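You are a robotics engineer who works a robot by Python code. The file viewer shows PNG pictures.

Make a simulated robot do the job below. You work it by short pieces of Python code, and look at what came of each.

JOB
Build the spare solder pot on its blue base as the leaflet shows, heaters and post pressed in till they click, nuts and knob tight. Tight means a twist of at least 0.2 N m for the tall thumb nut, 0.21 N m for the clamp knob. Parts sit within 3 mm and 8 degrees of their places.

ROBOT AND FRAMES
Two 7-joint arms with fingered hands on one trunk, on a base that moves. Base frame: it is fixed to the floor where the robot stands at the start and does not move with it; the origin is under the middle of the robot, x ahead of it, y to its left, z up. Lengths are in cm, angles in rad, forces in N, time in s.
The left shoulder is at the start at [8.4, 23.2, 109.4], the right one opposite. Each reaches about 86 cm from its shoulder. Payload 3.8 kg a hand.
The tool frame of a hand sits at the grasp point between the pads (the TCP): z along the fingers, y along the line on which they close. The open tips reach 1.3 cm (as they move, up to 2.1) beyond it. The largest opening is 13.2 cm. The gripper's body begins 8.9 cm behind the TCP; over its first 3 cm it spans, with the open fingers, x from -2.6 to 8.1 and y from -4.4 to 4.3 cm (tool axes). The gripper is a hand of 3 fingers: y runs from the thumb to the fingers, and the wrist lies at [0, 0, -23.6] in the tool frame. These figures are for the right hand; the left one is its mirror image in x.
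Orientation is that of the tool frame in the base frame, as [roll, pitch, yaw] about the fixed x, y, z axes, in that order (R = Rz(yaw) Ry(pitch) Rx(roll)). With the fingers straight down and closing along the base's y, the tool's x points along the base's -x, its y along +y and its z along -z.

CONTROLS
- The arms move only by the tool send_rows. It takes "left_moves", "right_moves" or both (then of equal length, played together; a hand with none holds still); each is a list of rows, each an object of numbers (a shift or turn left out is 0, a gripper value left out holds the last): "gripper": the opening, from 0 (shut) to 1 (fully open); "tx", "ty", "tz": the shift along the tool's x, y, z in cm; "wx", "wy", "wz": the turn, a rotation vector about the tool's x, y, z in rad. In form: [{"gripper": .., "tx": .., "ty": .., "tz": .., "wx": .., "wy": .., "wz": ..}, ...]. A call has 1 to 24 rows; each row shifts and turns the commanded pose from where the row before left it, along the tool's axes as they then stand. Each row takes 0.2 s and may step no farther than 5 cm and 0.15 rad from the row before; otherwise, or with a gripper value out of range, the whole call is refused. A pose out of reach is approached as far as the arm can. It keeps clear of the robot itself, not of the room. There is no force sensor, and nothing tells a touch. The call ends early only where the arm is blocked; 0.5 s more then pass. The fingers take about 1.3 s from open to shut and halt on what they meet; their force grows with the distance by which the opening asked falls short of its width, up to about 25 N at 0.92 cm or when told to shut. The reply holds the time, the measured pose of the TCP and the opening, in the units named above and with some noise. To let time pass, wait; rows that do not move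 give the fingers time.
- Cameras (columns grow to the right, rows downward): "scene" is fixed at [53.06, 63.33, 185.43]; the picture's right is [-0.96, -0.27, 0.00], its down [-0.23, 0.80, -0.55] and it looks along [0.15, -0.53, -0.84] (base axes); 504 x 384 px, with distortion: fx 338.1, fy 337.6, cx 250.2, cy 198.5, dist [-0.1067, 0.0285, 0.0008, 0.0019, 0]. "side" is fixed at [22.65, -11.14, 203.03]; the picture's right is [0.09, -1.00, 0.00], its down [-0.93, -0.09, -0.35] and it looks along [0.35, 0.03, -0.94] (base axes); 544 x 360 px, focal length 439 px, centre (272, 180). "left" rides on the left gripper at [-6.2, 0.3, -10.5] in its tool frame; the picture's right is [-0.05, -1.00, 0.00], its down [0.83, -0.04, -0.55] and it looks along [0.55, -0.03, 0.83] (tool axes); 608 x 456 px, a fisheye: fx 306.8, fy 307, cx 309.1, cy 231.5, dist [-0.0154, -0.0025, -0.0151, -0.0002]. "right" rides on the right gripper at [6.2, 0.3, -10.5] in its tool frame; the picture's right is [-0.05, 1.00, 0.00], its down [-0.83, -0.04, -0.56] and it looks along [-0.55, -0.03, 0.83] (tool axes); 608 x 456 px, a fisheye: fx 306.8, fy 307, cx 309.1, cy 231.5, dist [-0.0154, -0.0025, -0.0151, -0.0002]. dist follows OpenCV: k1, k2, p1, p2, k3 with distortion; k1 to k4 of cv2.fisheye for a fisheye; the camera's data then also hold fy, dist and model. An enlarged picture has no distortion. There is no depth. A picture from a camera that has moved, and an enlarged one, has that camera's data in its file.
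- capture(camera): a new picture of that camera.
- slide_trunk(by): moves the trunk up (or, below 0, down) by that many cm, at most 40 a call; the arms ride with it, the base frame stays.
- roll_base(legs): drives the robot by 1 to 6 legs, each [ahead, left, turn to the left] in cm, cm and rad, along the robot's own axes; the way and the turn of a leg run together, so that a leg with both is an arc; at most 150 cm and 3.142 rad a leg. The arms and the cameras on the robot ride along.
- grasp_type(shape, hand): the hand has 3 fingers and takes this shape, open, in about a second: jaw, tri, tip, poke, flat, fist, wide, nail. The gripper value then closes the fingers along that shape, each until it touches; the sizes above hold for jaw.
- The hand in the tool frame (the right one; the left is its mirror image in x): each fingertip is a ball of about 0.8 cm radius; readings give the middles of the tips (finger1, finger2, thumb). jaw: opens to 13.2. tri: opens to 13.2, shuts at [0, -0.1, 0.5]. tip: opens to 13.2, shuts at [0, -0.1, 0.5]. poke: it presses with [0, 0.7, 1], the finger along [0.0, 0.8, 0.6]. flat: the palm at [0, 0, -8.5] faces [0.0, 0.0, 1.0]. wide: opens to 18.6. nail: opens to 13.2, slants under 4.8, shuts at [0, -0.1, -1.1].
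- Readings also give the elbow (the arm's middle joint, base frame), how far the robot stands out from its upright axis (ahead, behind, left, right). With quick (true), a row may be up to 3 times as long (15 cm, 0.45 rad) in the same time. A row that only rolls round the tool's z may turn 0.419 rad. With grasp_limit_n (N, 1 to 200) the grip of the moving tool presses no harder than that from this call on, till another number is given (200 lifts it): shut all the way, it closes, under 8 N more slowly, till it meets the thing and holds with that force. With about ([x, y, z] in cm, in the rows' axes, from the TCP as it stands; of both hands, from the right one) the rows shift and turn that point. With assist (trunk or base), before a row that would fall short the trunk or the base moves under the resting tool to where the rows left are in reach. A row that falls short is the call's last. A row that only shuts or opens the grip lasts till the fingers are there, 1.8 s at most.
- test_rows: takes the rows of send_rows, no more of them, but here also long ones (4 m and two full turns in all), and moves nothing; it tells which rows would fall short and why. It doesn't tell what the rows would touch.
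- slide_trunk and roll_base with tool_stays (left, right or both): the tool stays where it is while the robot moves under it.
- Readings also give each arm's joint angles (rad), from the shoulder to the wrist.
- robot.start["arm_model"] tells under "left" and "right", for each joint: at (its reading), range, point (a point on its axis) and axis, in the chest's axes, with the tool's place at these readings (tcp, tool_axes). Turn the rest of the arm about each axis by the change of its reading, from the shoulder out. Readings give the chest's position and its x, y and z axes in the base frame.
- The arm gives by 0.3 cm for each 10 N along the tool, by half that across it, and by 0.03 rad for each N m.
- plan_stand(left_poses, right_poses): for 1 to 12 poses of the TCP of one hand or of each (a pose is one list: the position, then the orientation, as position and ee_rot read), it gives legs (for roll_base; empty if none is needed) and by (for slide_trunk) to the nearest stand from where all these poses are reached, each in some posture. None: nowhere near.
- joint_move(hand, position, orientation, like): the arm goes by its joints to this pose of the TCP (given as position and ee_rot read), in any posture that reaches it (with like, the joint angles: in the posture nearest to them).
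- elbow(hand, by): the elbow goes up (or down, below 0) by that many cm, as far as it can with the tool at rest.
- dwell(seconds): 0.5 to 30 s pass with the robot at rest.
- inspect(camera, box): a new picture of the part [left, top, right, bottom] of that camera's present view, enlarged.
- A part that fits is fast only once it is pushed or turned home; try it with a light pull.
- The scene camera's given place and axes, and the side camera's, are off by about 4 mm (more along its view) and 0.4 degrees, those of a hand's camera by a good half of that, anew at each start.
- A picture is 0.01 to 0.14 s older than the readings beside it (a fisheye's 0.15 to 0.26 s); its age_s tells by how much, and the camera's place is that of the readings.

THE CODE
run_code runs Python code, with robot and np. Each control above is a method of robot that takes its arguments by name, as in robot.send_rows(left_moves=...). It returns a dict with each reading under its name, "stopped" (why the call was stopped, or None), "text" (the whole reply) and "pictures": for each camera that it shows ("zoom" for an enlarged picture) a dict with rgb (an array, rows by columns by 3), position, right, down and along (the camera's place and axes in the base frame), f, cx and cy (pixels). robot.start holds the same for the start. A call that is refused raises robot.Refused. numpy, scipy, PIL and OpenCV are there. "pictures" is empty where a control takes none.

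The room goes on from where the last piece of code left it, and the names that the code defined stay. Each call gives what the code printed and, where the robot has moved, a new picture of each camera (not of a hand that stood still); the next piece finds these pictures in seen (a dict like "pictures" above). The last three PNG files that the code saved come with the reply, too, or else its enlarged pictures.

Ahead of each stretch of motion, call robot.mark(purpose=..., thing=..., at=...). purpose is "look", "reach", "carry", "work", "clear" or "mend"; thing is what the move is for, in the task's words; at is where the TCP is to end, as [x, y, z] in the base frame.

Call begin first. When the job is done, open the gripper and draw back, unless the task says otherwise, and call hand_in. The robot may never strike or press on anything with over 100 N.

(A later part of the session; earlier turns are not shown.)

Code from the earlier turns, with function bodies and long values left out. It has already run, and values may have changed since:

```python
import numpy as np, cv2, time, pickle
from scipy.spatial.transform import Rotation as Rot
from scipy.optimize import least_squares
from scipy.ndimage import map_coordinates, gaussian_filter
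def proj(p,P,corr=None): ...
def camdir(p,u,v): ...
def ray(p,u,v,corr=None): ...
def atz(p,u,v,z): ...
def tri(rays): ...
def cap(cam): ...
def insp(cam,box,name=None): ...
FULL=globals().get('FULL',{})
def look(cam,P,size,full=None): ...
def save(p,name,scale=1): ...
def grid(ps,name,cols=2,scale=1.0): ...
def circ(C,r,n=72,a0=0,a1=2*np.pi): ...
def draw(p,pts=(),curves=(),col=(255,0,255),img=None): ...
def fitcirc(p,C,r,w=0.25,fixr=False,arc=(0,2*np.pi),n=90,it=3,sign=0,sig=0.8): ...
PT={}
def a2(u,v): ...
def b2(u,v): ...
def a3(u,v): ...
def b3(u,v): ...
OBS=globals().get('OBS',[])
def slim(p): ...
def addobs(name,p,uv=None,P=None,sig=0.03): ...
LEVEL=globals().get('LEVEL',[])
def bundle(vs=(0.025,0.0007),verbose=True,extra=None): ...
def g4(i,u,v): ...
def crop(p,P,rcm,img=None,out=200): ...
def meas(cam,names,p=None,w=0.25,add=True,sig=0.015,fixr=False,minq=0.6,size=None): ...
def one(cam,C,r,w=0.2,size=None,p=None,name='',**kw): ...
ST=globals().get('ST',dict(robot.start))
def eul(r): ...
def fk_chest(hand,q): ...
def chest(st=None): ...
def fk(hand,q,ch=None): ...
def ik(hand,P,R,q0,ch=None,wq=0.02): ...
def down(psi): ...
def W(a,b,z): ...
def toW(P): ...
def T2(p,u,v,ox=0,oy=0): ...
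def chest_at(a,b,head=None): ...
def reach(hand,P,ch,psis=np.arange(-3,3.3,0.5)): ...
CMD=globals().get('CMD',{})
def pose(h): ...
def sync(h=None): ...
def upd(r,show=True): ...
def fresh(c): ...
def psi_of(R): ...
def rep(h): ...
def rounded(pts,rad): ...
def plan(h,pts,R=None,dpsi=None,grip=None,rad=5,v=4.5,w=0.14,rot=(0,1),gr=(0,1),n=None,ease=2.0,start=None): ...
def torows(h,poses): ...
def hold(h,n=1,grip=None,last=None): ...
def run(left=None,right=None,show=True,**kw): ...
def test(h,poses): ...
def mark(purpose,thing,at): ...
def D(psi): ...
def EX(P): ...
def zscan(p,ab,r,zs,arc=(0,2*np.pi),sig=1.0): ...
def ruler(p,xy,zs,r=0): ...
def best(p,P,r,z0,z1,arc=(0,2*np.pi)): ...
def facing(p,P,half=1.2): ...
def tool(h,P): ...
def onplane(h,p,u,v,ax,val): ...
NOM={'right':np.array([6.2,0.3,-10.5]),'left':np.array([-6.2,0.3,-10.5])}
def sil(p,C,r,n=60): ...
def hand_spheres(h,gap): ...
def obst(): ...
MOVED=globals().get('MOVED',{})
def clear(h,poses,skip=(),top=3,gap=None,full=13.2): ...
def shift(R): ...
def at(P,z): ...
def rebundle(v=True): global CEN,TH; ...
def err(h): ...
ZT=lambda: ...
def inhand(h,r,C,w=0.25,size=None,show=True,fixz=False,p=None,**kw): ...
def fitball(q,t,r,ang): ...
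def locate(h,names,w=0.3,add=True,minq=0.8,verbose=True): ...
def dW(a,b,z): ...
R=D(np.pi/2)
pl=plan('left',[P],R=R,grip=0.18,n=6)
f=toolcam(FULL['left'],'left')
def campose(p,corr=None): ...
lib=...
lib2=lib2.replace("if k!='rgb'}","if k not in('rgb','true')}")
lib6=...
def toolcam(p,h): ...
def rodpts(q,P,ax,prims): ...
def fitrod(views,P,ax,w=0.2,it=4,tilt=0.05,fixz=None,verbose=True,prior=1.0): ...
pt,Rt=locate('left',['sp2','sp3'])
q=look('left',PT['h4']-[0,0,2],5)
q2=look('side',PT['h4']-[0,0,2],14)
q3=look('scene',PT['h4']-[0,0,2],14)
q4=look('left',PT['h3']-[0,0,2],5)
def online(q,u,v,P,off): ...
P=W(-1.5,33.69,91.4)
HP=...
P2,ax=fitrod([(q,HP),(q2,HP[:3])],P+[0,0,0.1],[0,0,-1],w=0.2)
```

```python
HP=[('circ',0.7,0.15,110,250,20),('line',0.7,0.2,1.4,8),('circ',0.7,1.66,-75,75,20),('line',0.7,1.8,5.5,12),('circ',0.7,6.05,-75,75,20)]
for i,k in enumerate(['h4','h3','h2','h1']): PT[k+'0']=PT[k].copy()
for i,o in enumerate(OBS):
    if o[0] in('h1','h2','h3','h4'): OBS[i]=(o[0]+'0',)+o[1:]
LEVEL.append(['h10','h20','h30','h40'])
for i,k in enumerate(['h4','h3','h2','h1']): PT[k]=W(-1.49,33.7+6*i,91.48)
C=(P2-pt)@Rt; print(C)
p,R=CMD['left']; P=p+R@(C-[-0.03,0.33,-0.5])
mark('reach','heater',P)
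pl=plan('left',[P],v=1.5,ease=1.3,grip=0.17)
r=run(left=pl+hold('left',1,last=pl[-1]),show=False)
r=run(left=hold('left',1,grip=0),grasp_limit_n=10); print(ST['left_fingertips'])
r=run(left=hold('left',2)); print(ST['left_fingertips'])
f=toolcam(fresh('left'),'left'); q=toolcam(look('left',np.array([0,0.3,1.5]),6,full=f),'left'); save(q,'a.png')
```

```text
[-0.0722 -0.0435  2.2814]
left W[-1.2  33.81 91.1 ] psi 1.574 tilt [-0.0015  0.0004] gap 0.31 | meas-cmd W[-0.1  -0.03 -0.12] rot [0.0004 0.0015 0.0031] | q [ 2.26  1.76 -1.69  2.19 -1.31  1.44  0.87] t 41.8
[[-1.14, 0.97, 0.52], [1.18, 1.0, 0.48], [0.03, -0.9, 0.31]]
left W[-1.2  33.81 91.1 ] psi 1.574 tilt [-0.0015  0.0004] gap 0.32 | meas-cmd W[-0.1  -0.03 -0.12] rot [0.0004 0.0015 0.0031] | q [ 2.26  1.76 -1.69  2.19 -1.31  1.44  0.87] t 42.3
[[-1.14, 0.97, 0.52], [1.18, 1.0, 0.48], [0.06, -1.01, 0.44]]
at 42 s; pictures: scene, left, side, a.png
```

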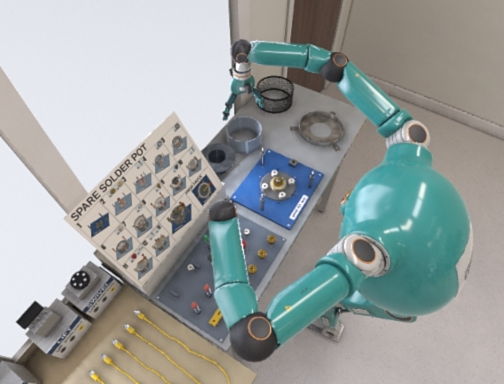

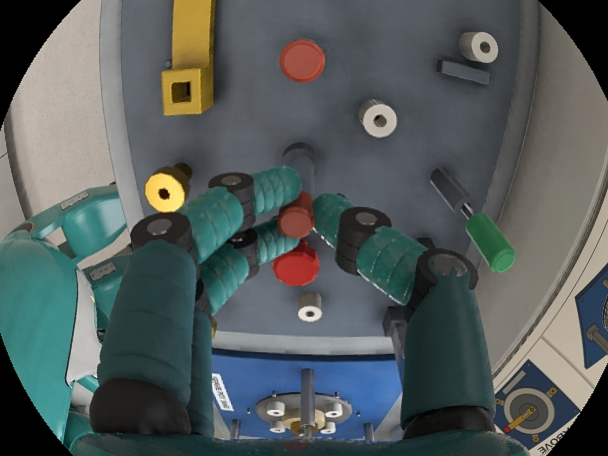

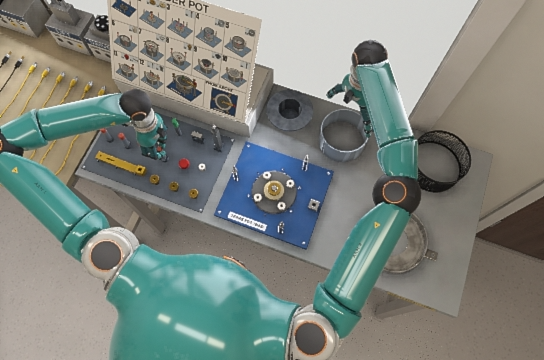

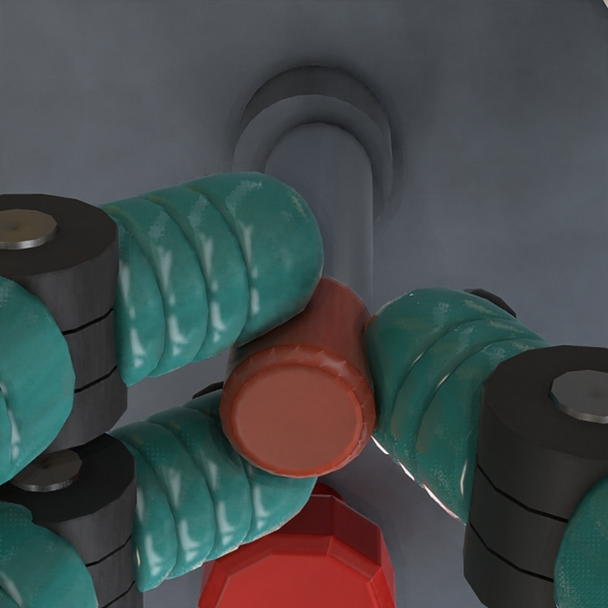

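```python
Ph,ah=fitrod([(q,HP)],[-0.03,0.35,-0.5],[0,0,1],w=0.2); print(Ph,ah)
MOVED['h4']=(-1.49,33.7,1.05,85.5)
p,R=CMD['left']; P=at(PT['s2'],94.2)-R@(Ph*[1,1,0])+dW(0.06,0.12,0)
pl=[(p+[0,0,z],R,0) for z in(0.4,1.2)]
pl+=plan('left',[at(p,102.5),at(P,102.5),P],R=R,rad=7,start=pl[-1],ease=1.6)
print(clear('left',pl[2:],gap=0.3))
mark('carry','heater',P)
r=run(left=pl+hold('left',3,last=pl[-1])); print(ST['left_fingertips'])
pt,Rt=locate('left',['s1','s4','s3'])
fresh('right'); locate('right',['s1','s3','s4'])
Pw=pt+Rt@Ph
q=look('left',Pw-[0,0,3.5],6); q2=look('right',Pw-[0,0,4],11); q3=look('scene',Pw-[0,0,4],14); q4=look('side',Pw-[0,0,4],14)
grid([q,q2,q3,q4],'a.png')
```

```text
rod: good 60/100 rms 0.008 sd [0.017 0.002 0.024 0.002 0.001]
[-0.0281  0.3691 -0.6497] [ 0.0112 -0.0144  0.9998]
[('stF', (3.48, 12)), ('h3', (3.52, 0)), ('shF', (4.55, 12))]
left W[ 3.92 -3.69 94.18] psi 1.574 tilt [-0.0015  0.0004] gap 0.28 | meas-cmd W[-0.05 -0.25 -0.02] rot [0.0004 0.0015 0.0031] | q [ 2.41  0.61 -1.58  1.58 -1.15  1.4   1.42] t 46.0
[[-1.14, 0.97, 0.52], [1.18, 1.0, 0.48], [0.01, -0.85, 0.43]]
locate left n 3 cam shift [ 0.127  0.023  0.034  0.    -0.    -0.   ] | true-read [-0.043  0.033 -0.194] true-cmd [-0.088 -0.213 -0.214] cost 0.8
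  missed s4 1.059 0.69
locate right n 2 cam shift [-0.023  0.094 -0.163  0.    -0.     0.   ] | true-read [ 0.001  0.026 -0.035] true-cmd [-0.014  0.024 -0.145] cost 1.4
at 46 s; pictures: scene, left, side, a.png
```

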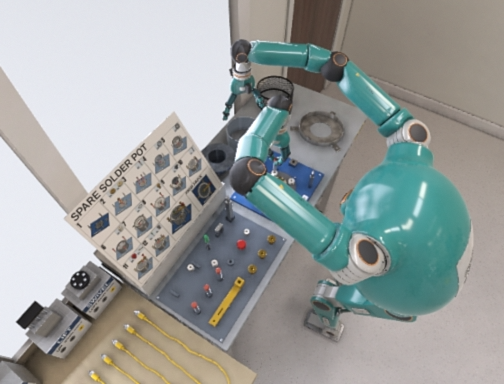

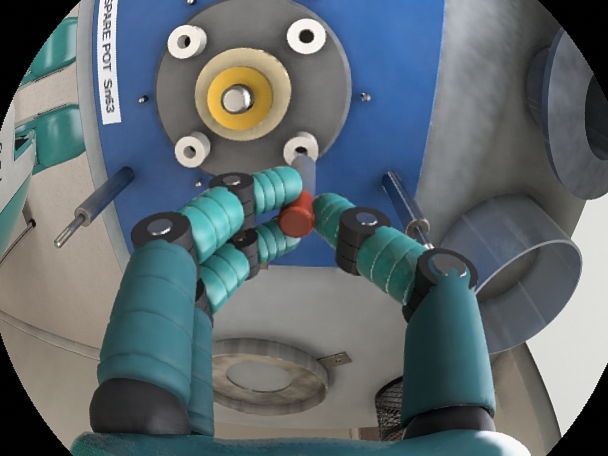

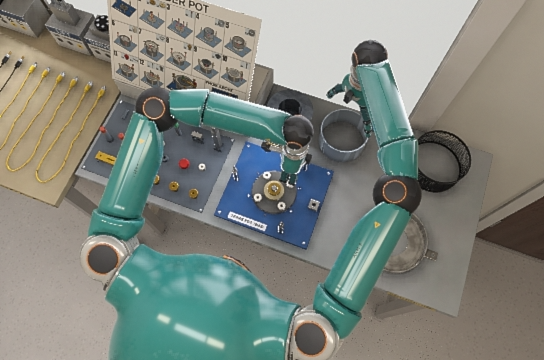

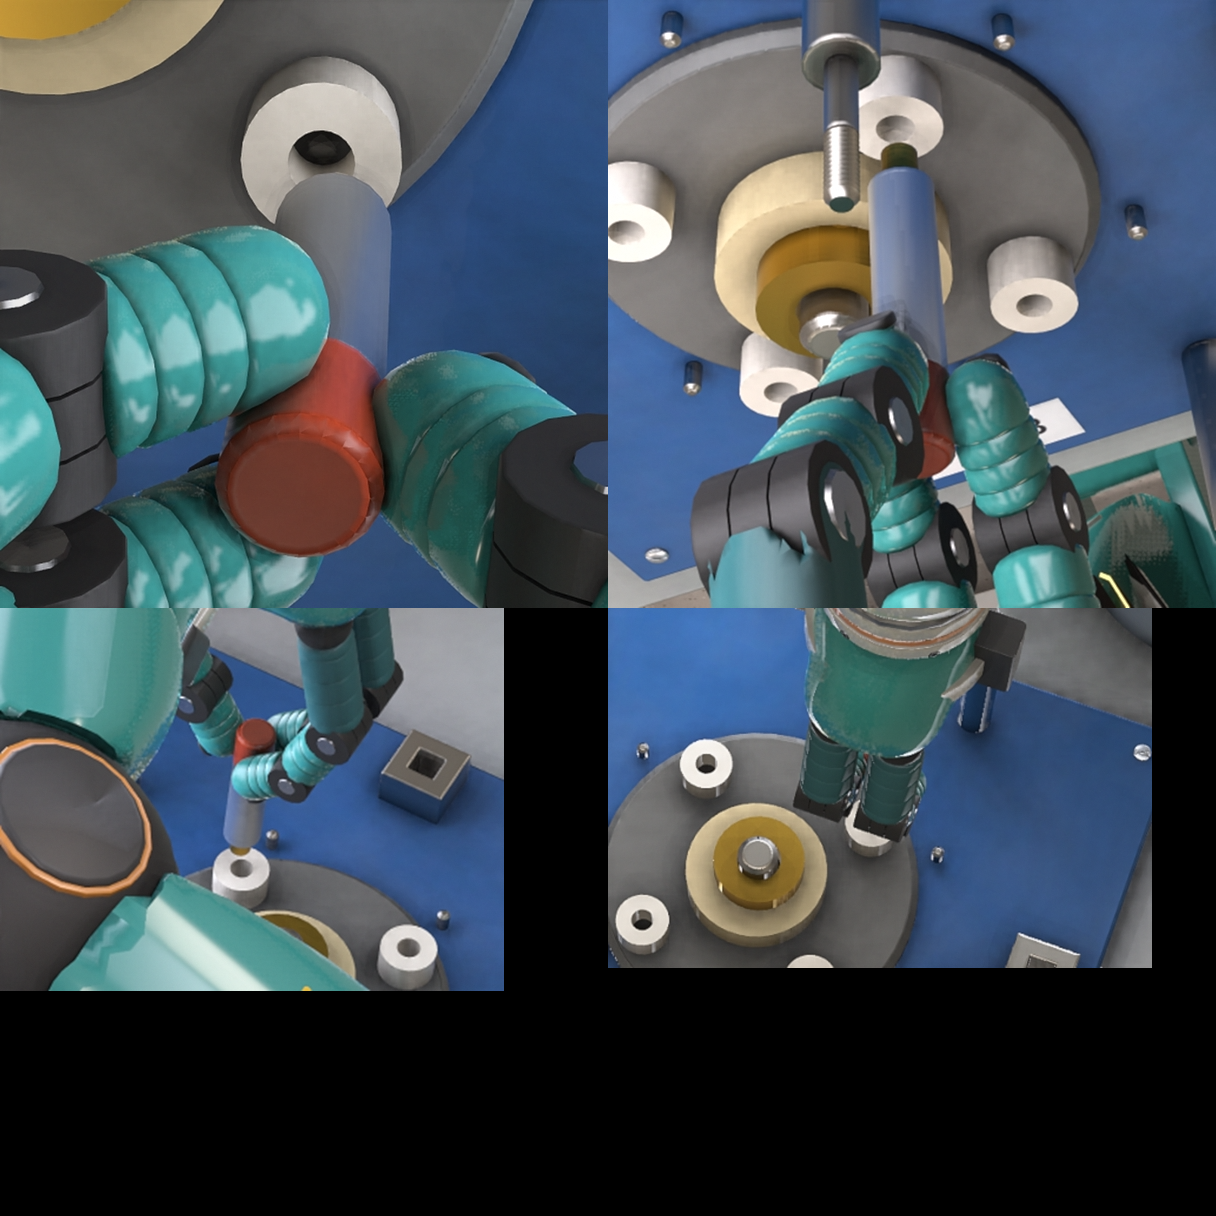

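```python
HP2=[('line',0.7,3.0,5.8,14),('circ',0.7,6.0,-75,75,16),('line',0.4,6.45,6.8,4)]
P1,a1=fitrod([(q,HP)],Pw,Rt@ah,w=0.15); print('left only',toW(P1),toW(P1+a1*7)-toW(PT['s2']))
P2,a2_=fitrod([(q,HP),(q2,HP2)],Pw,Rt@ah,w=0.15); print('two',toW(P2),toW(P2+a2_*7)-toW(PT['s2']),a2_)
ims=fitrod.imgs
P3,a3_=fitrod([(q,HP),(q2,HP2),(q3,HP2[:2])],Pw,Rt@ah,w=0.15); print('three',toW(P3),toW(P3+a3_*7)-toW(PT['s2']),a3_)
q5=look('right',P2+a2_*6.8,3.5)
grid([ims[0],draw(q5,[],[circ(PT['s2'],0.433),circ(PT['s2'],1.05),circ(P2+a2_*6.0,0.7),circ(P2+a2_*7.0,0.4)])],'a.png')
```

```text
rod: good 62/100 rms 0.007 sd [0.005 0.016 0.025 0.001 0.002]
left only [ 3.5079 -3.6122 94.6488] [ 0.2119 -0.1529  0.9691]
rod: good 115/152 rms 0.009 sd [0.003 0.004 0.003 0.001 0.001]
two [ 3.5203 -3.681  94.5408] [ 0.2198 -0.1712  0.8606] [ 0.0317 -0.0124 -0.9994]
rod: good 155/196 rms 0.009 sd [0.003 0.004 0.003 0.001 0.001]
three [ 3.5208 -3.6884 94.5286] [ 0.222  -0.1687  0.8485] [ 0.0323 -0.0111 -0.9994]
at 46 s; pictures: a.png
```

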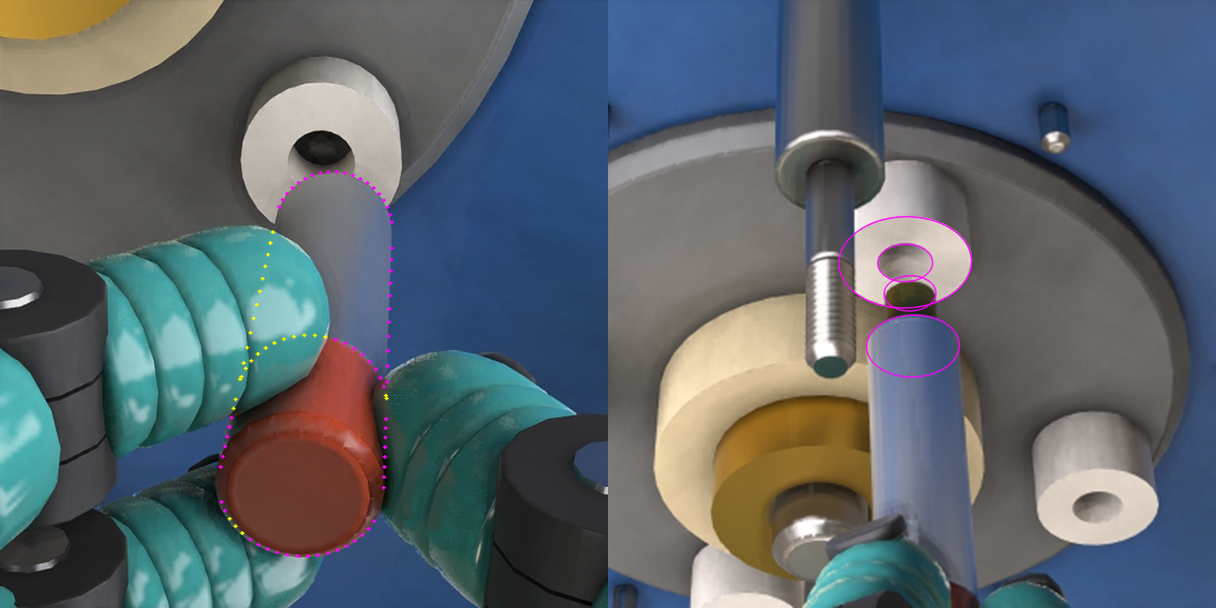

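```python
def align(h,tip,ax,target,k=1.0):
    p,R=CMD[h]; v=np.cross(ax,[0,0,-1.]); dR=Rot.from_rotvec(v*k).as_matrix()
    return np.array(target)+dR@(p-tip),dR@R
def heater(sock,guess,ax,right=True):
    fresh('left'); pt,Rt=locate('left',[s for s in('s1','s2','s3','s4') if s not in FILLED and s!=sock]+LM_L,verbose=False)
    q=look('left',guess-[0,0,3.5],6); views=[(q,HP)]
    if right:
        fresh('right'); locate('right',[s for s in('s1','s2','s3','s4') if s not in FILLED and s!=sock]+LM_R,verbose=False,add=False)
        views.append((look('right',guess-[0,0,4],9),HP2))
    P,a=fitrod(views,guess,ax,w=0.15); print('top',toW(P).round(3),'tip-socket',(toW(P+a*7)-toW(PT[sock])).round(3),'axis',a.round(3),'tool true-cmd',(toW(pt)-toW(CMD['left'][0])).round(2),'in hand',((P-pt)@Rt).round(2))
    grid(fitrod.imgs,'a.png'); return P,a
FILLED=[]; LM_L=[]; LM_R=[]
Pn,Rn=align('left',P2+a2_*7,a2_,PT['s2']+[0,0,0.15])
mark('carry','heater',Pn)
pl=plan('left',[Pn],R=Rn,n=2,ease=1)
r=run(left=pl+hold('left',3,last=pl[-1]))
P2,a2_=heater('s2',PT['s2']+[0,0,7.15],[0,0,-1])
```

```text
left W[ 3.99 -3.51 93.43] psi 1.573 tilt [-0.0297  0.0112] gap 0.28 | meas-cmd W[ 0.02 -0.22 -0.05] rot [-0.0011 -0.002   0.0022] | q [ 2.39  0.61 -1.59  1.56 -1.14  1.41  1.4 ] t 47.1
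rod: good 109/152 rms 0.007 sd [0.003 0.004 0.003 0.001 0.001]
top [ 3.623 -3.455 93.801] tip-socket [0.114 0.062 0.117] axis [ 0.003 -0.003 -1.   ] tool true-cmd [-0.01 -0.13 -0.22] in hand [ 0.03  0.36 -0.54]
at 47 s; pictures: scene, left, side, a.png
```

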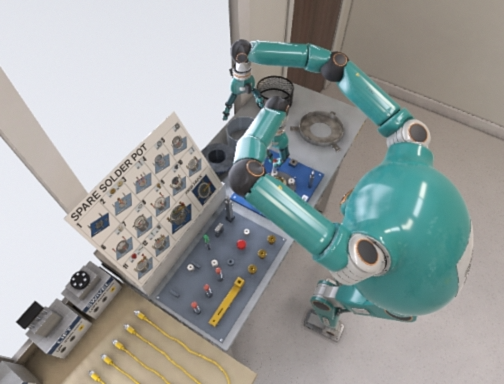

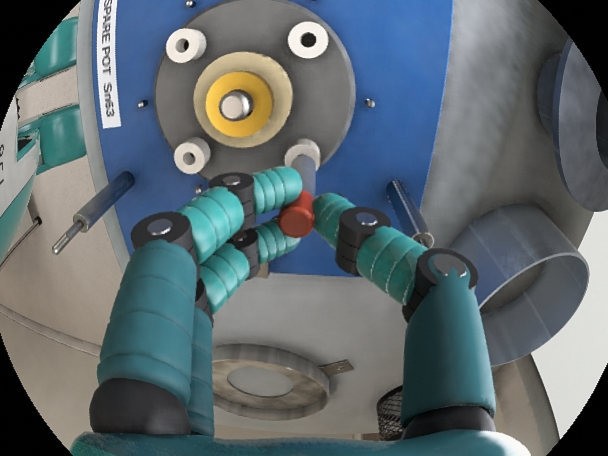

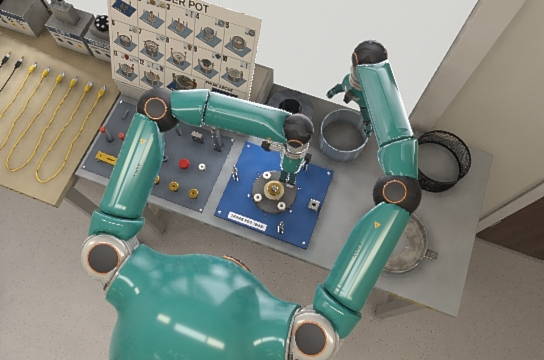

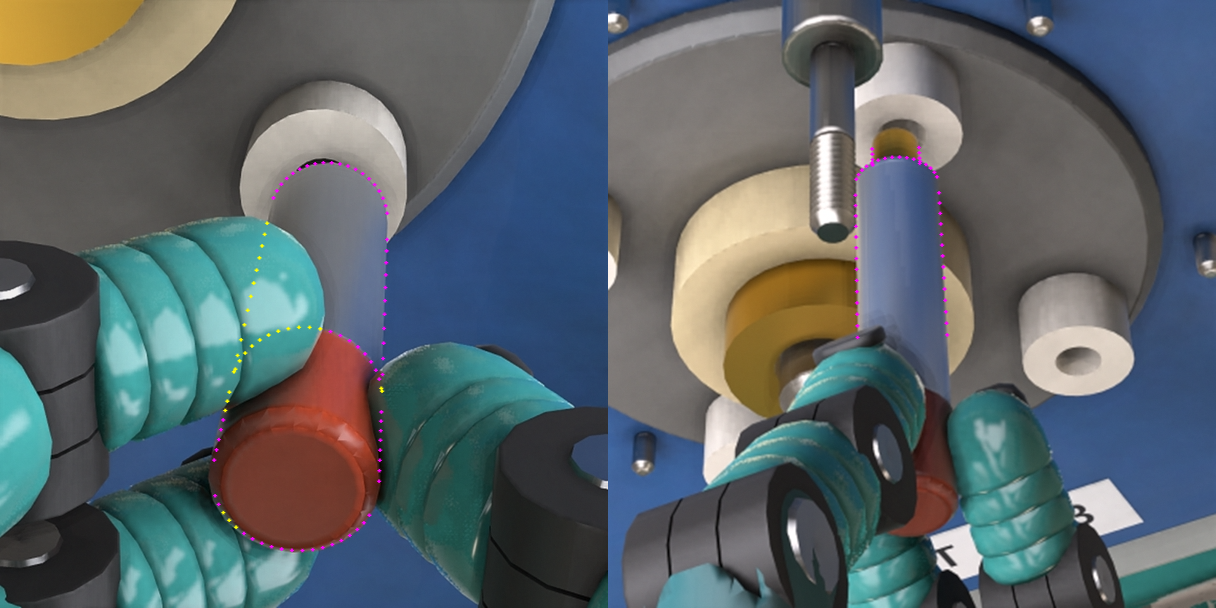

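```python
p,R=CMD['left']; p1=p+dW(-0.114,-0.062,0); 
mark('carry','heater',p1-[0,0,0.6])
pl=[(p1,R,0),(p1-[0,0,0.15],R,0),(p1-[0,0,0.4],R,0),(p1-[0,0,0.65],R,0)]
r=run(left=pl+hold('left',2,last=pl[-1]))
P2,a2_=heater('s2',PT['s2']+[0,0,6.5],[0,0,-1])
```

```text
left W[ 3.78 -3.64 92.73] psi 1.573 tilt [-0.0275  0.0117] gap 0.27 | meas-cmd W[-0.07 -0.29 -0.1 ] rot [-0.0007 -0.0042  0.0022] | q [ 2.38  0.61 -1.59  1.58 -1.15  1.4   1.41] t 48.4
rod: good 110/152 rms 0.008 sd [0.003 0.004 0.003 0.001 0.001]
top [ 3.438 -3.471 93.27 ] tip-socket [-0.033  0.011 -0.414] axis [ 0.007 -0.01  -1.   ] tool true-cmd [-0.08 -0.1  -0.13] in hand [ 0.02  0.36 -0.56]
at 48 s; pictures: scene, left, side, a.png
```

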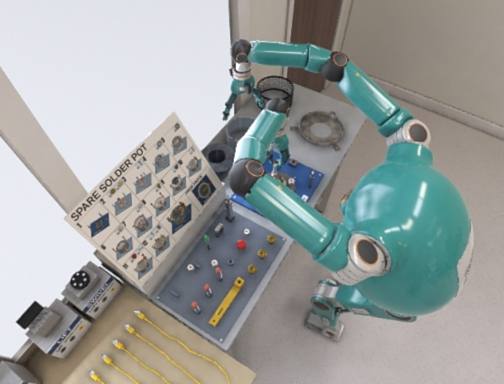

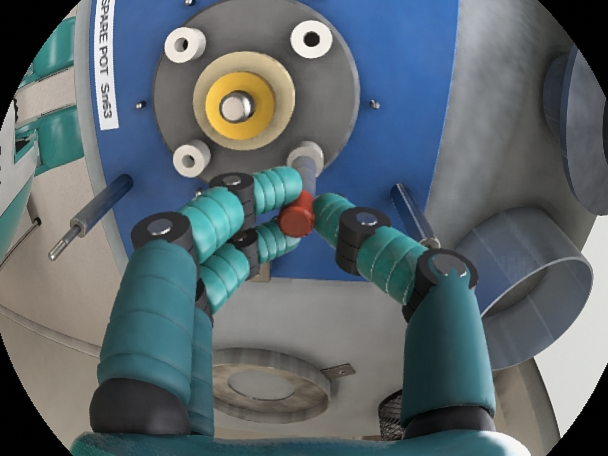

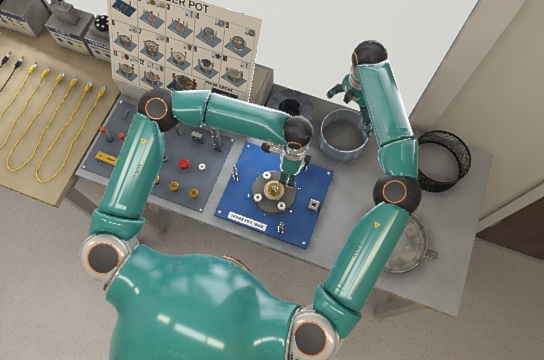

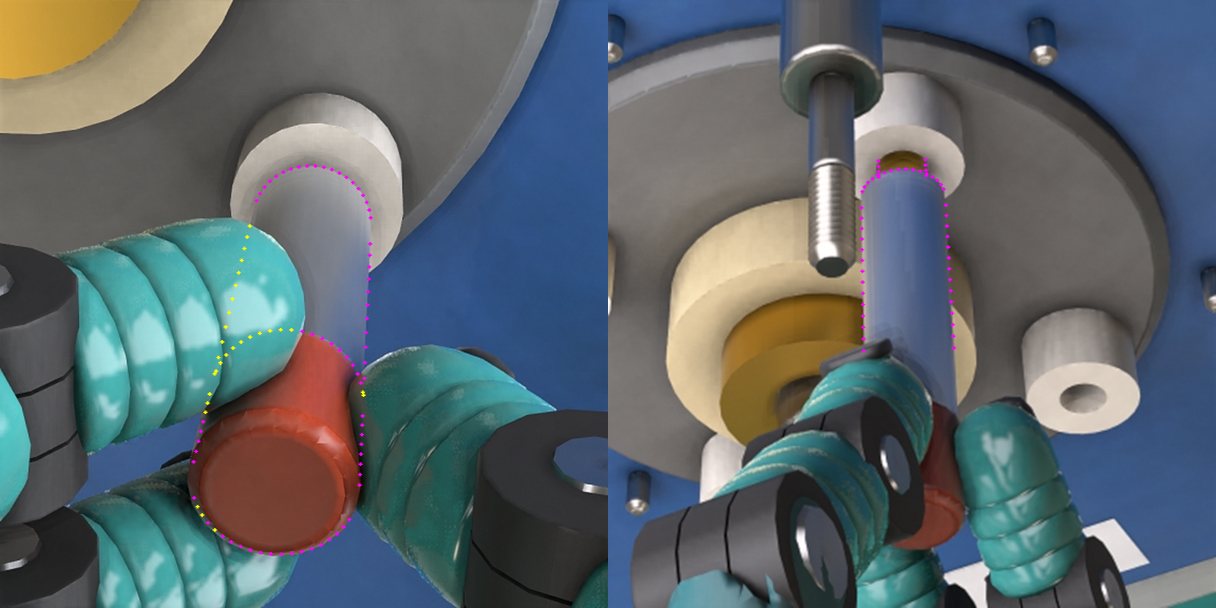

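```python
p,R=CMD['left']; p1=p+dW(0.07,-0.04,0)
mark('work','heater',p1-[0,0,1.05])
pl=[(p1-[0,0,z],R,0) for z in(0.2,0.45,0.7,0.9,1.05)]
r=run(left=pl+hold('left',2,last=pl[-1]),grasp_limit_n=20); print(ST['left_fingertips'])
P2,a2_=heater('s2',PT['s2']+[0,0,6.1],[0,0,-1])
```

```text
left W[ 3.99 -3.61 92.05] psi 1.573 tilt [-0.028   0.0097] gap 0.42 | meas-cmd W[ 0.06 -0.21  0.27] rot [-0.0026 -0.0037  0.0022] | q [ 2.37  0.6  -1.6   1.57 -1.16  1.39  1.4 ] t 49.9
[[-1.14, 0.97, 0.52], [1.26, 0.75, 0.37], [0.01, -0.78, 0.29]]
rod: good 106/152 rms 0.009 sd [0.003 0.004 0.003 0.001 0.001]
top [ 3.538 -3.541 92.692] tip-socket [ 0.01  -0.058 -0.992] axis [-0.001 -0.008 -1.   ] tool true-cmd [ 0.01 -0.15  0.23] in hand [-0.01  0.42 -0.67]
at 50 s; pictures: scene, left, side, a.png
```

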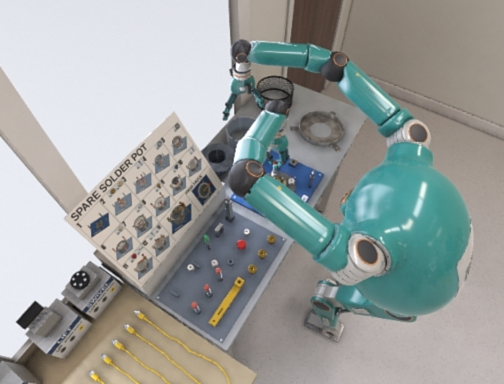

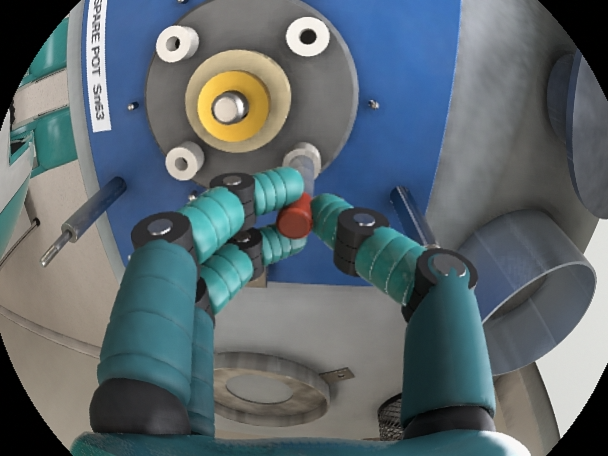

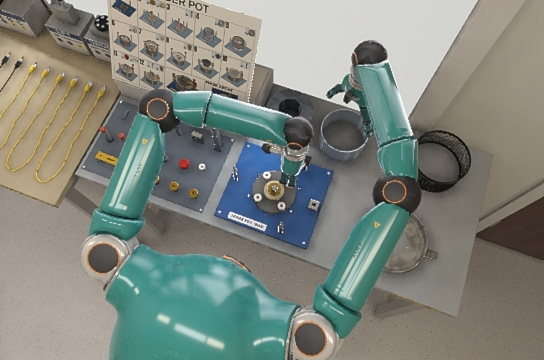

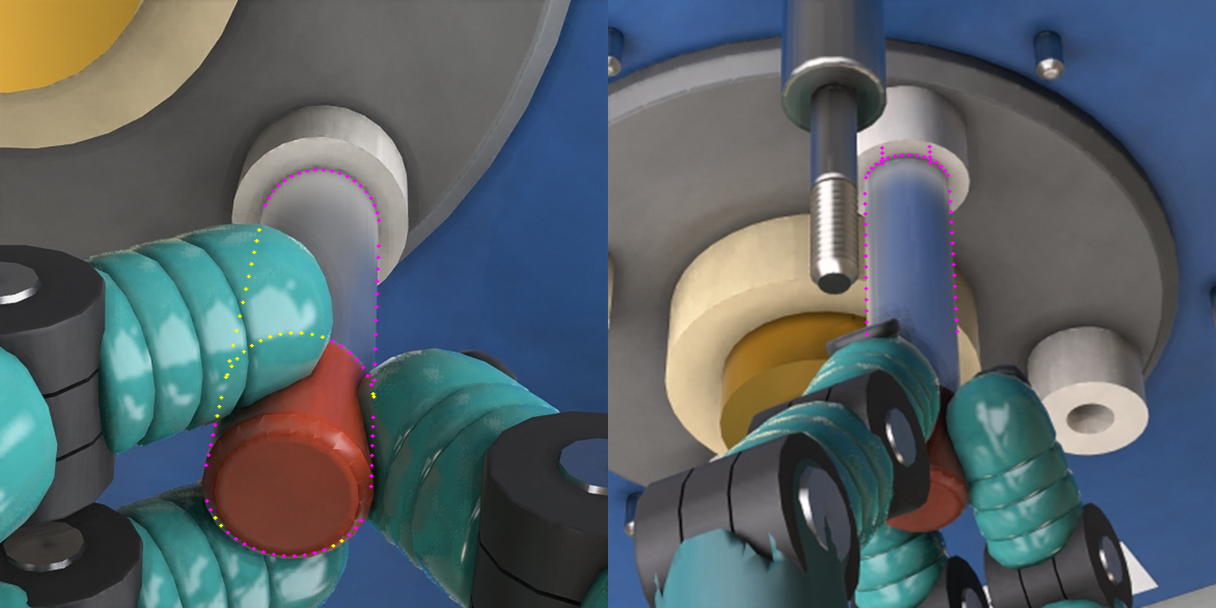

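```python
p,R=CMD['left']
mark('work','heater',p+[0,0,0.75])
pl=[(p+[0,0,z],R,0) for z in(0.4,0.75)]
r=run(left=pl+hold('left',2,last=pl[-1])); print(ST['left_fingertips'])
P2,a2_=heater('s2',PT['s2']+[0,0,6.1],[0,0,-1])
```

```text
left W[ 3.95 -3.57 92.29] psi 1.574 tilt [-0.0314  0.0127] gap 0.41 | meas-cmd W[ 0.02 -0.17 -0.24] rot [ 0.0004 -0.0004  0.0032] | q [ 2.37  0.6  -1.59  1.57 -1.16  1.4   1.41] t 50.8
[[-1.14, 0.97, 0.52], [1.26, 0.75, 0.37], [0.01, -0.78, 0.29]]
rod: good 101/152 rms 0.009 sd [0.003 0.004 0.004 0.001 0.001]
top [ 3.537 -3.48  92.769] tip-socket [-0.003 -0.049 -0.914] axis [-0.004 -0.014 -1.   ] tool true-cmd [ 0.   -0.14 -0.43] in hand [-0.06  0.41 -0.66]
at 51 s; pictures: scene, side, a.png
```

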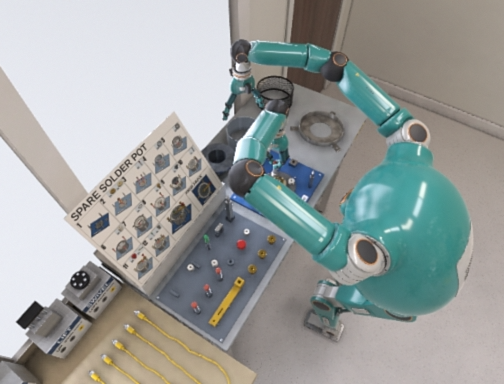

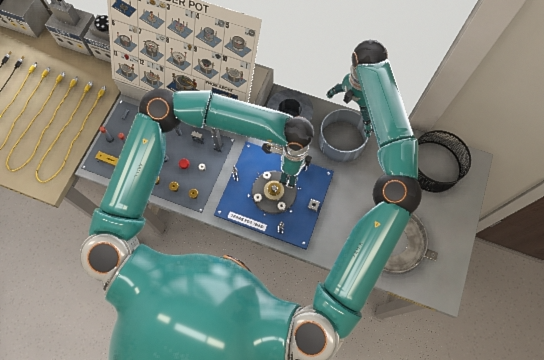

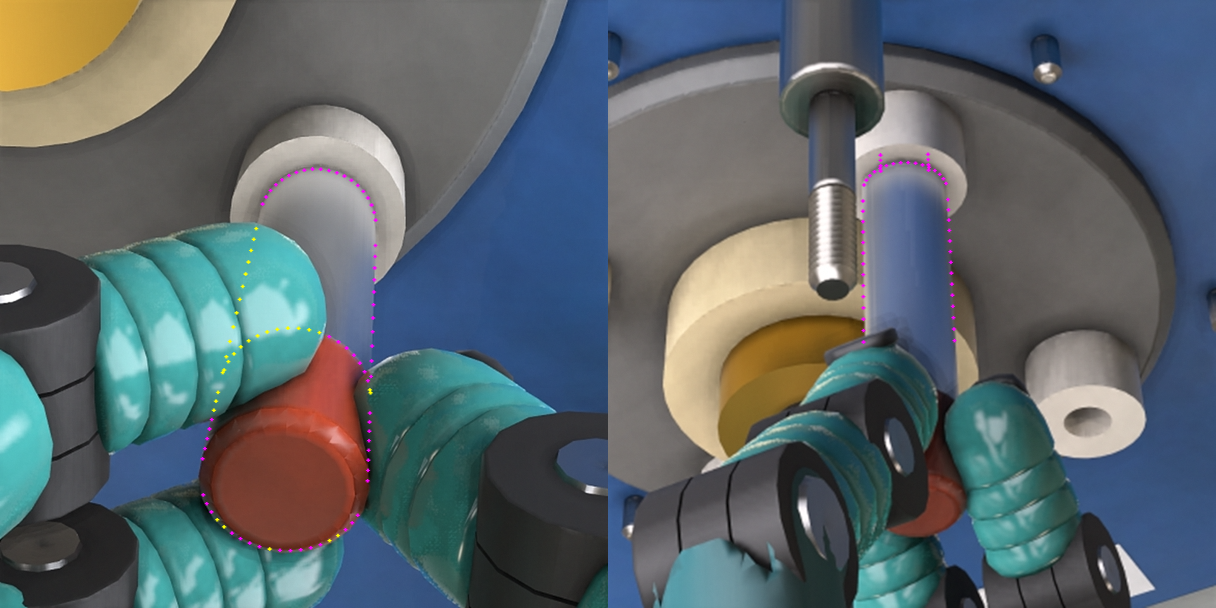

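```python
FILLED.append('s2'); MOVED['s2']=(3.535,-3.535,0.7,92.7)
RH=CMD['left'][1].copy()
OFFL=dW(-0.06,-0.16,-0.2)
def to_heater(name):
    p,R=CMD['left']
    mark('clear','heater',p)
    run(left=[(p-[0,0,0.25],R,0)],show=False); run(left=hold('left',1,grip=0.17),show=False)
    p=CMD['left'][0]
    P=PT[name]-RH@np.array([-0.02,0.35,-0.55])-OFFL
    pl=plan('left',[at(p,98.5),at(P,98.5),P],R=RH,rad=4.5)
    print(clear('left',pl,skip=[name]+FILLED[-1:]),clear('left',pl[3:],skip=[name]))
    mark('reach','heater',P)
    run(left=pl+hold('left',2,last=pl[-1]))
    f=toolcam(fresh('left'),'left'); q=toolcam(look('left',np.array([0,0.3,1.8]),6,full=f),'left')
    Ph,ah=fitrod([(q,HP)],[-0.02,0.35,-0.55],RH.T@[0,0,-1],w=0.3,tilt=0.005); print('heater in tool',Ph,ah)
    return Ph
Ph=to_heater('h3'); im=fitrod.imgs[0]
fresh('right'); locate('right',['s1','s3','s4'],add=False)
q2=look('right',PT['s2']+[0,0,3],9); q3=look('side',PT['s2']+[0,0,3],14)
P,a=fitrod([(q2,HP),(q3,HP[:3])],PT['s2']+[0,0,6],[0,0,-1],w=0.15); print('seated heater',toW(P),a)
grid([im]+fitrod.imgs,'a.png',cols=3)
```

```text
[('post', (1.47, 6)), ('stF', (2.43, 0)), ('stL', (3.07, 4))] [('post', (1.47, 3)), ('stL', (3.07, 1)), ('h2', (3.34, 10))]
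left W[-1.23 39.67 91.05] psi 1.570 tilt [-0.0358  0.0078] gap 2.42 | meas-cmd W[-0.13 -0.17 -0.07] rot [-0.0046  0.0041 -0.0008] | q [ 2.16  1.86 -1.64  2.09 -1.3   1.49  0.66] t 55.7
rod: good 91/100 rms 0.007 sd [0.011 0.002 0.016 0.001 0.001]
heater in tool [-0.0311  0.372  -0.747 ] [ 0.0136 -0.0341  0.9993]
locate right n 3 cam shift [-0.029 -0.037 -0.026 -0.    -0.     0.   ] | true-read [ 0.023 -0.031 -0.027] true-cmd [-0.055  0.042 -0.077] cost 0.1
rod: good 148/156 rms 0.008 sd [0.002 0.002 0.002 0.001 0.001]
seated heater [ 3.5378 -3.5332 92.7727] [ 0.003  -0.0038 -1.    ]
at 56 s; pictures: scene, left, side, a.png
```

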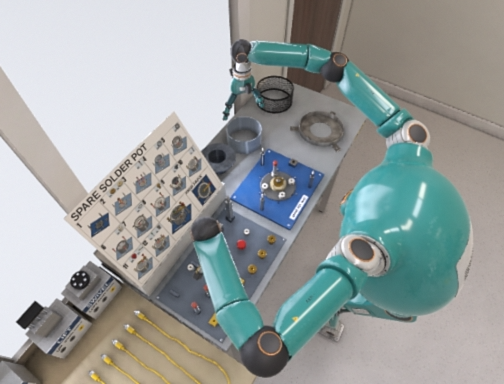

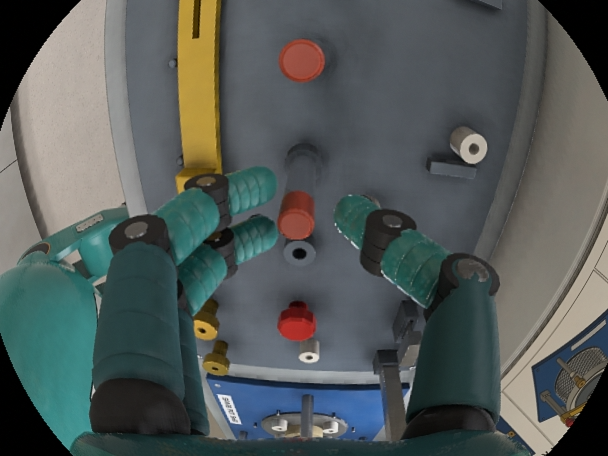

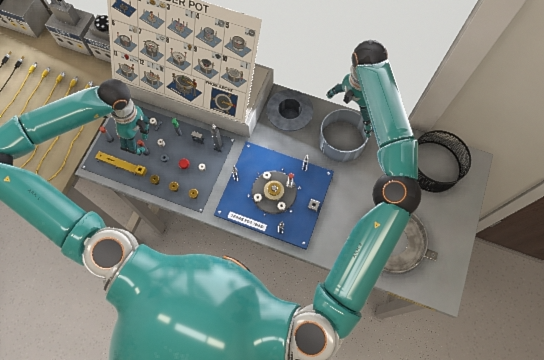

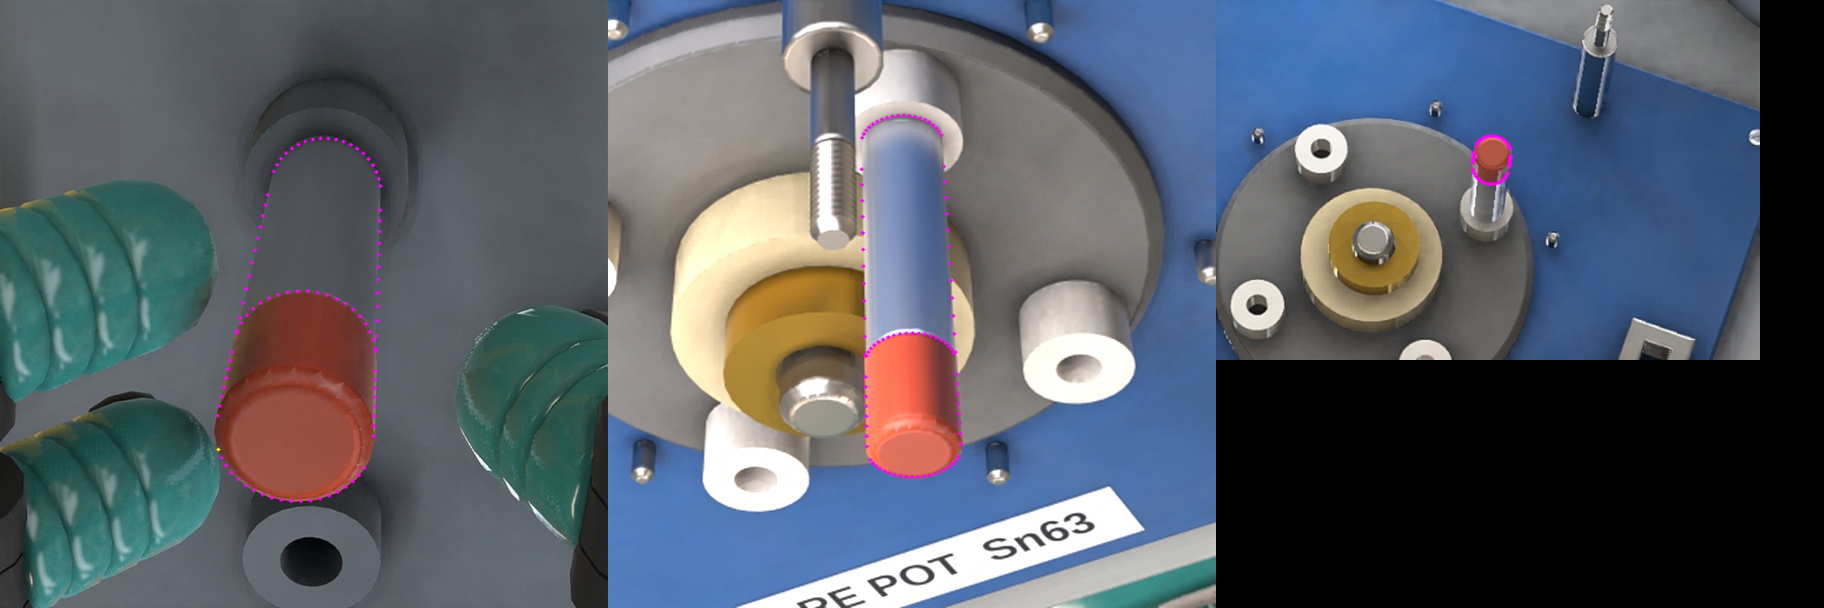

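```python
def carry_heater(name,sock,Ph):
    p,R=CMD['left']
    d=R@((Ph-[-0.02,0.36,0])*[1,1,0])
    if np.linalg.norm(d)>0.12: run(left=[(p+d,R,0.16)],show=False)
    run(left=hold('left',1,grip=0),grasp_limit_n=10,show=False); print('gap',ST['left_finger_gap'],ST['left_fingertips'])
    w=toW(PT[name]); MOVED[name]=(w[0],w[1],1.05,85.5)
    p,R=CMD['left']; P=PT[sock]+[0,0,7.45]-R@np.array([-0.02,0.37,Ph[2]])-OFFL
    pl=[(p+[0,0,z],R,0) for z in(0.4,1.2)]
    pl+=plan('left',[at(p,101.5),W(-3.5,17,102.5),at(P,102),P],R=R,rad=[6,10,5],start=pl[-1],ease=1.6)
    print(clear('left',pl[2:],gap=0.3))
    mark('carry','heater',P)
    run(left=pl+hold('left',3,last=pl[-1]))
    return heater(sock,PT[sock]+[0,0,7.45],[0,0,-1])
P2,a2_=carry_heater('h3','s3',Ph)
```

```text
gap 0.57 [[-1.19, 1.1, 0.45], [1.16, 0.91, 0.5], [0.04, -1.07, 0.43]]
[('h2', (3.47, 0)), ('s2', (3.57, 14)), ('stN', (3.76, 14))]
left W[-3.25 -3.52 93.45] psi 1.571 tilt [-0.0314  0.0087] gap 0.54 | meas-cmd W[-0.12 -0.13 -0.13] rot [-0.0038 -0.0003  0.0002] | q [ 2.47  0.64 -1.59  1.82 -1.11  1.33  1.6 ] t 61.4
rod: good 121/152 rms 0.009 sd [0.003 0.003 0.003 0.001 0.001]
top [-3.584 -3.398 94.101] tip-socket [0.136 0.074 0.419] axis [ 0.023 -0.015 -1.   ] tool true-cmd [-0.11 -0.07 -0.13] in hand [-0.07  0.36 -0.65]
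at 61 s; pictures: scene, left, side, a.png
```

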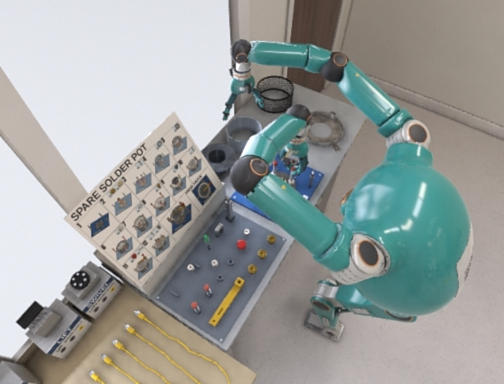

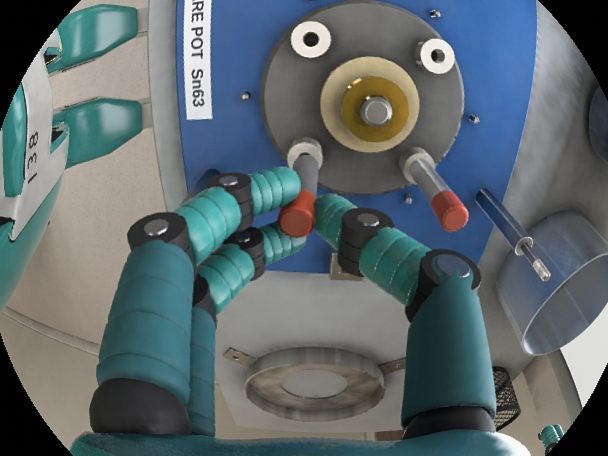

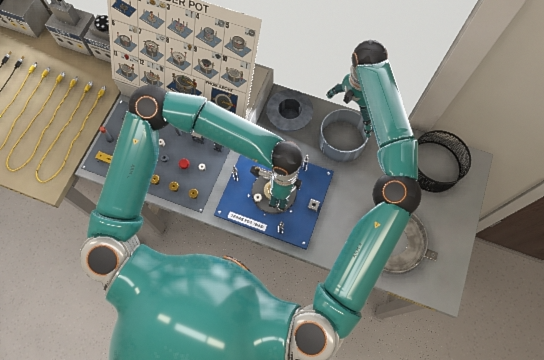

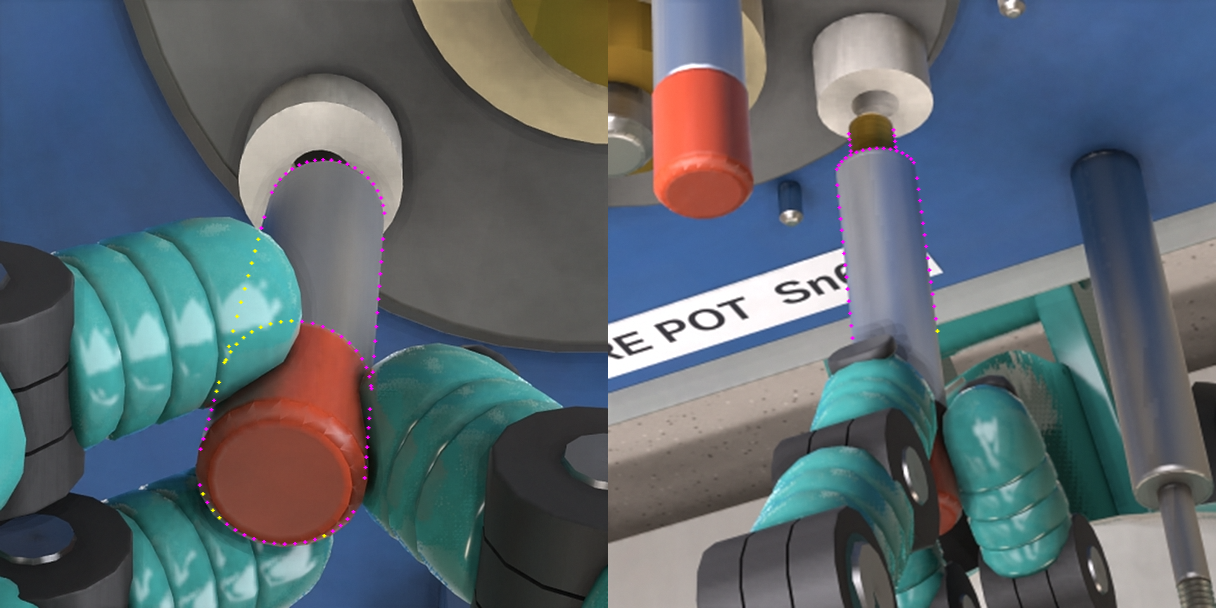

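```python
def insert_heater(sock,P2,a2_):
    Pn,Rn=align('left',P2+a2_*7,a2_,PT[sock]+[0,0,0.12])
    mark('carry','heater',Pn)
    pl=plan('left',[Pn],R=Rn,n=2,ease=1); run(left=pl+hold('left',3,last=pl[-1]),show=False)
    P2,a2_=heater(sock,PT[sock]+[0,0,7.12],[0,0,-1])
    d=PT[sock]-(P2+a2_*7); 
    if np.hypot(*d[:2])>0.2: print('too far'); return P2,a2_
    p,R=CMD['left']; p1=p+at(d,0)*0.85
    pl=[(p1+[0,0,z],R,0) for z in(0,d[2]-0.05,d[2]-0.3,d[2]-0.55)]
    run(left=pl+hold('left',2,last=pl[-1]),show=False)
    return heater(sock,PT[sock]+[0,0,6.5],[0,0,-1])
P2,a2_=insert_heater('s3',P2,a2_)
```

```text
rod: good 119/152 rms 0.009 sd [0.003 0.004 0.003 0.001 0.001]
top [-3.52  -3.606 93.796] tip-socket [-0.006 -0.027  0.111] axis [-0.001  0.007 -1.   ] tool true-cmd [-0.11 -0.14 -0.16] in hand [-0.06  0.34 -0.67]
rod: good 116/152 rms 0.010 sd [0.003 0.004 0.003 0.001 0.001]
top [-3.472 -3.594 93.201] tip-socket [ 0.026 -0.008 -0.484] axis [-0.003  0.009 -1.   ] tool true-cmd [-0.07 -0.15 -0.08] in hand [-0.06  0.35 -0.66]
at 64 s; pictures: scene, left, side, a.png
```

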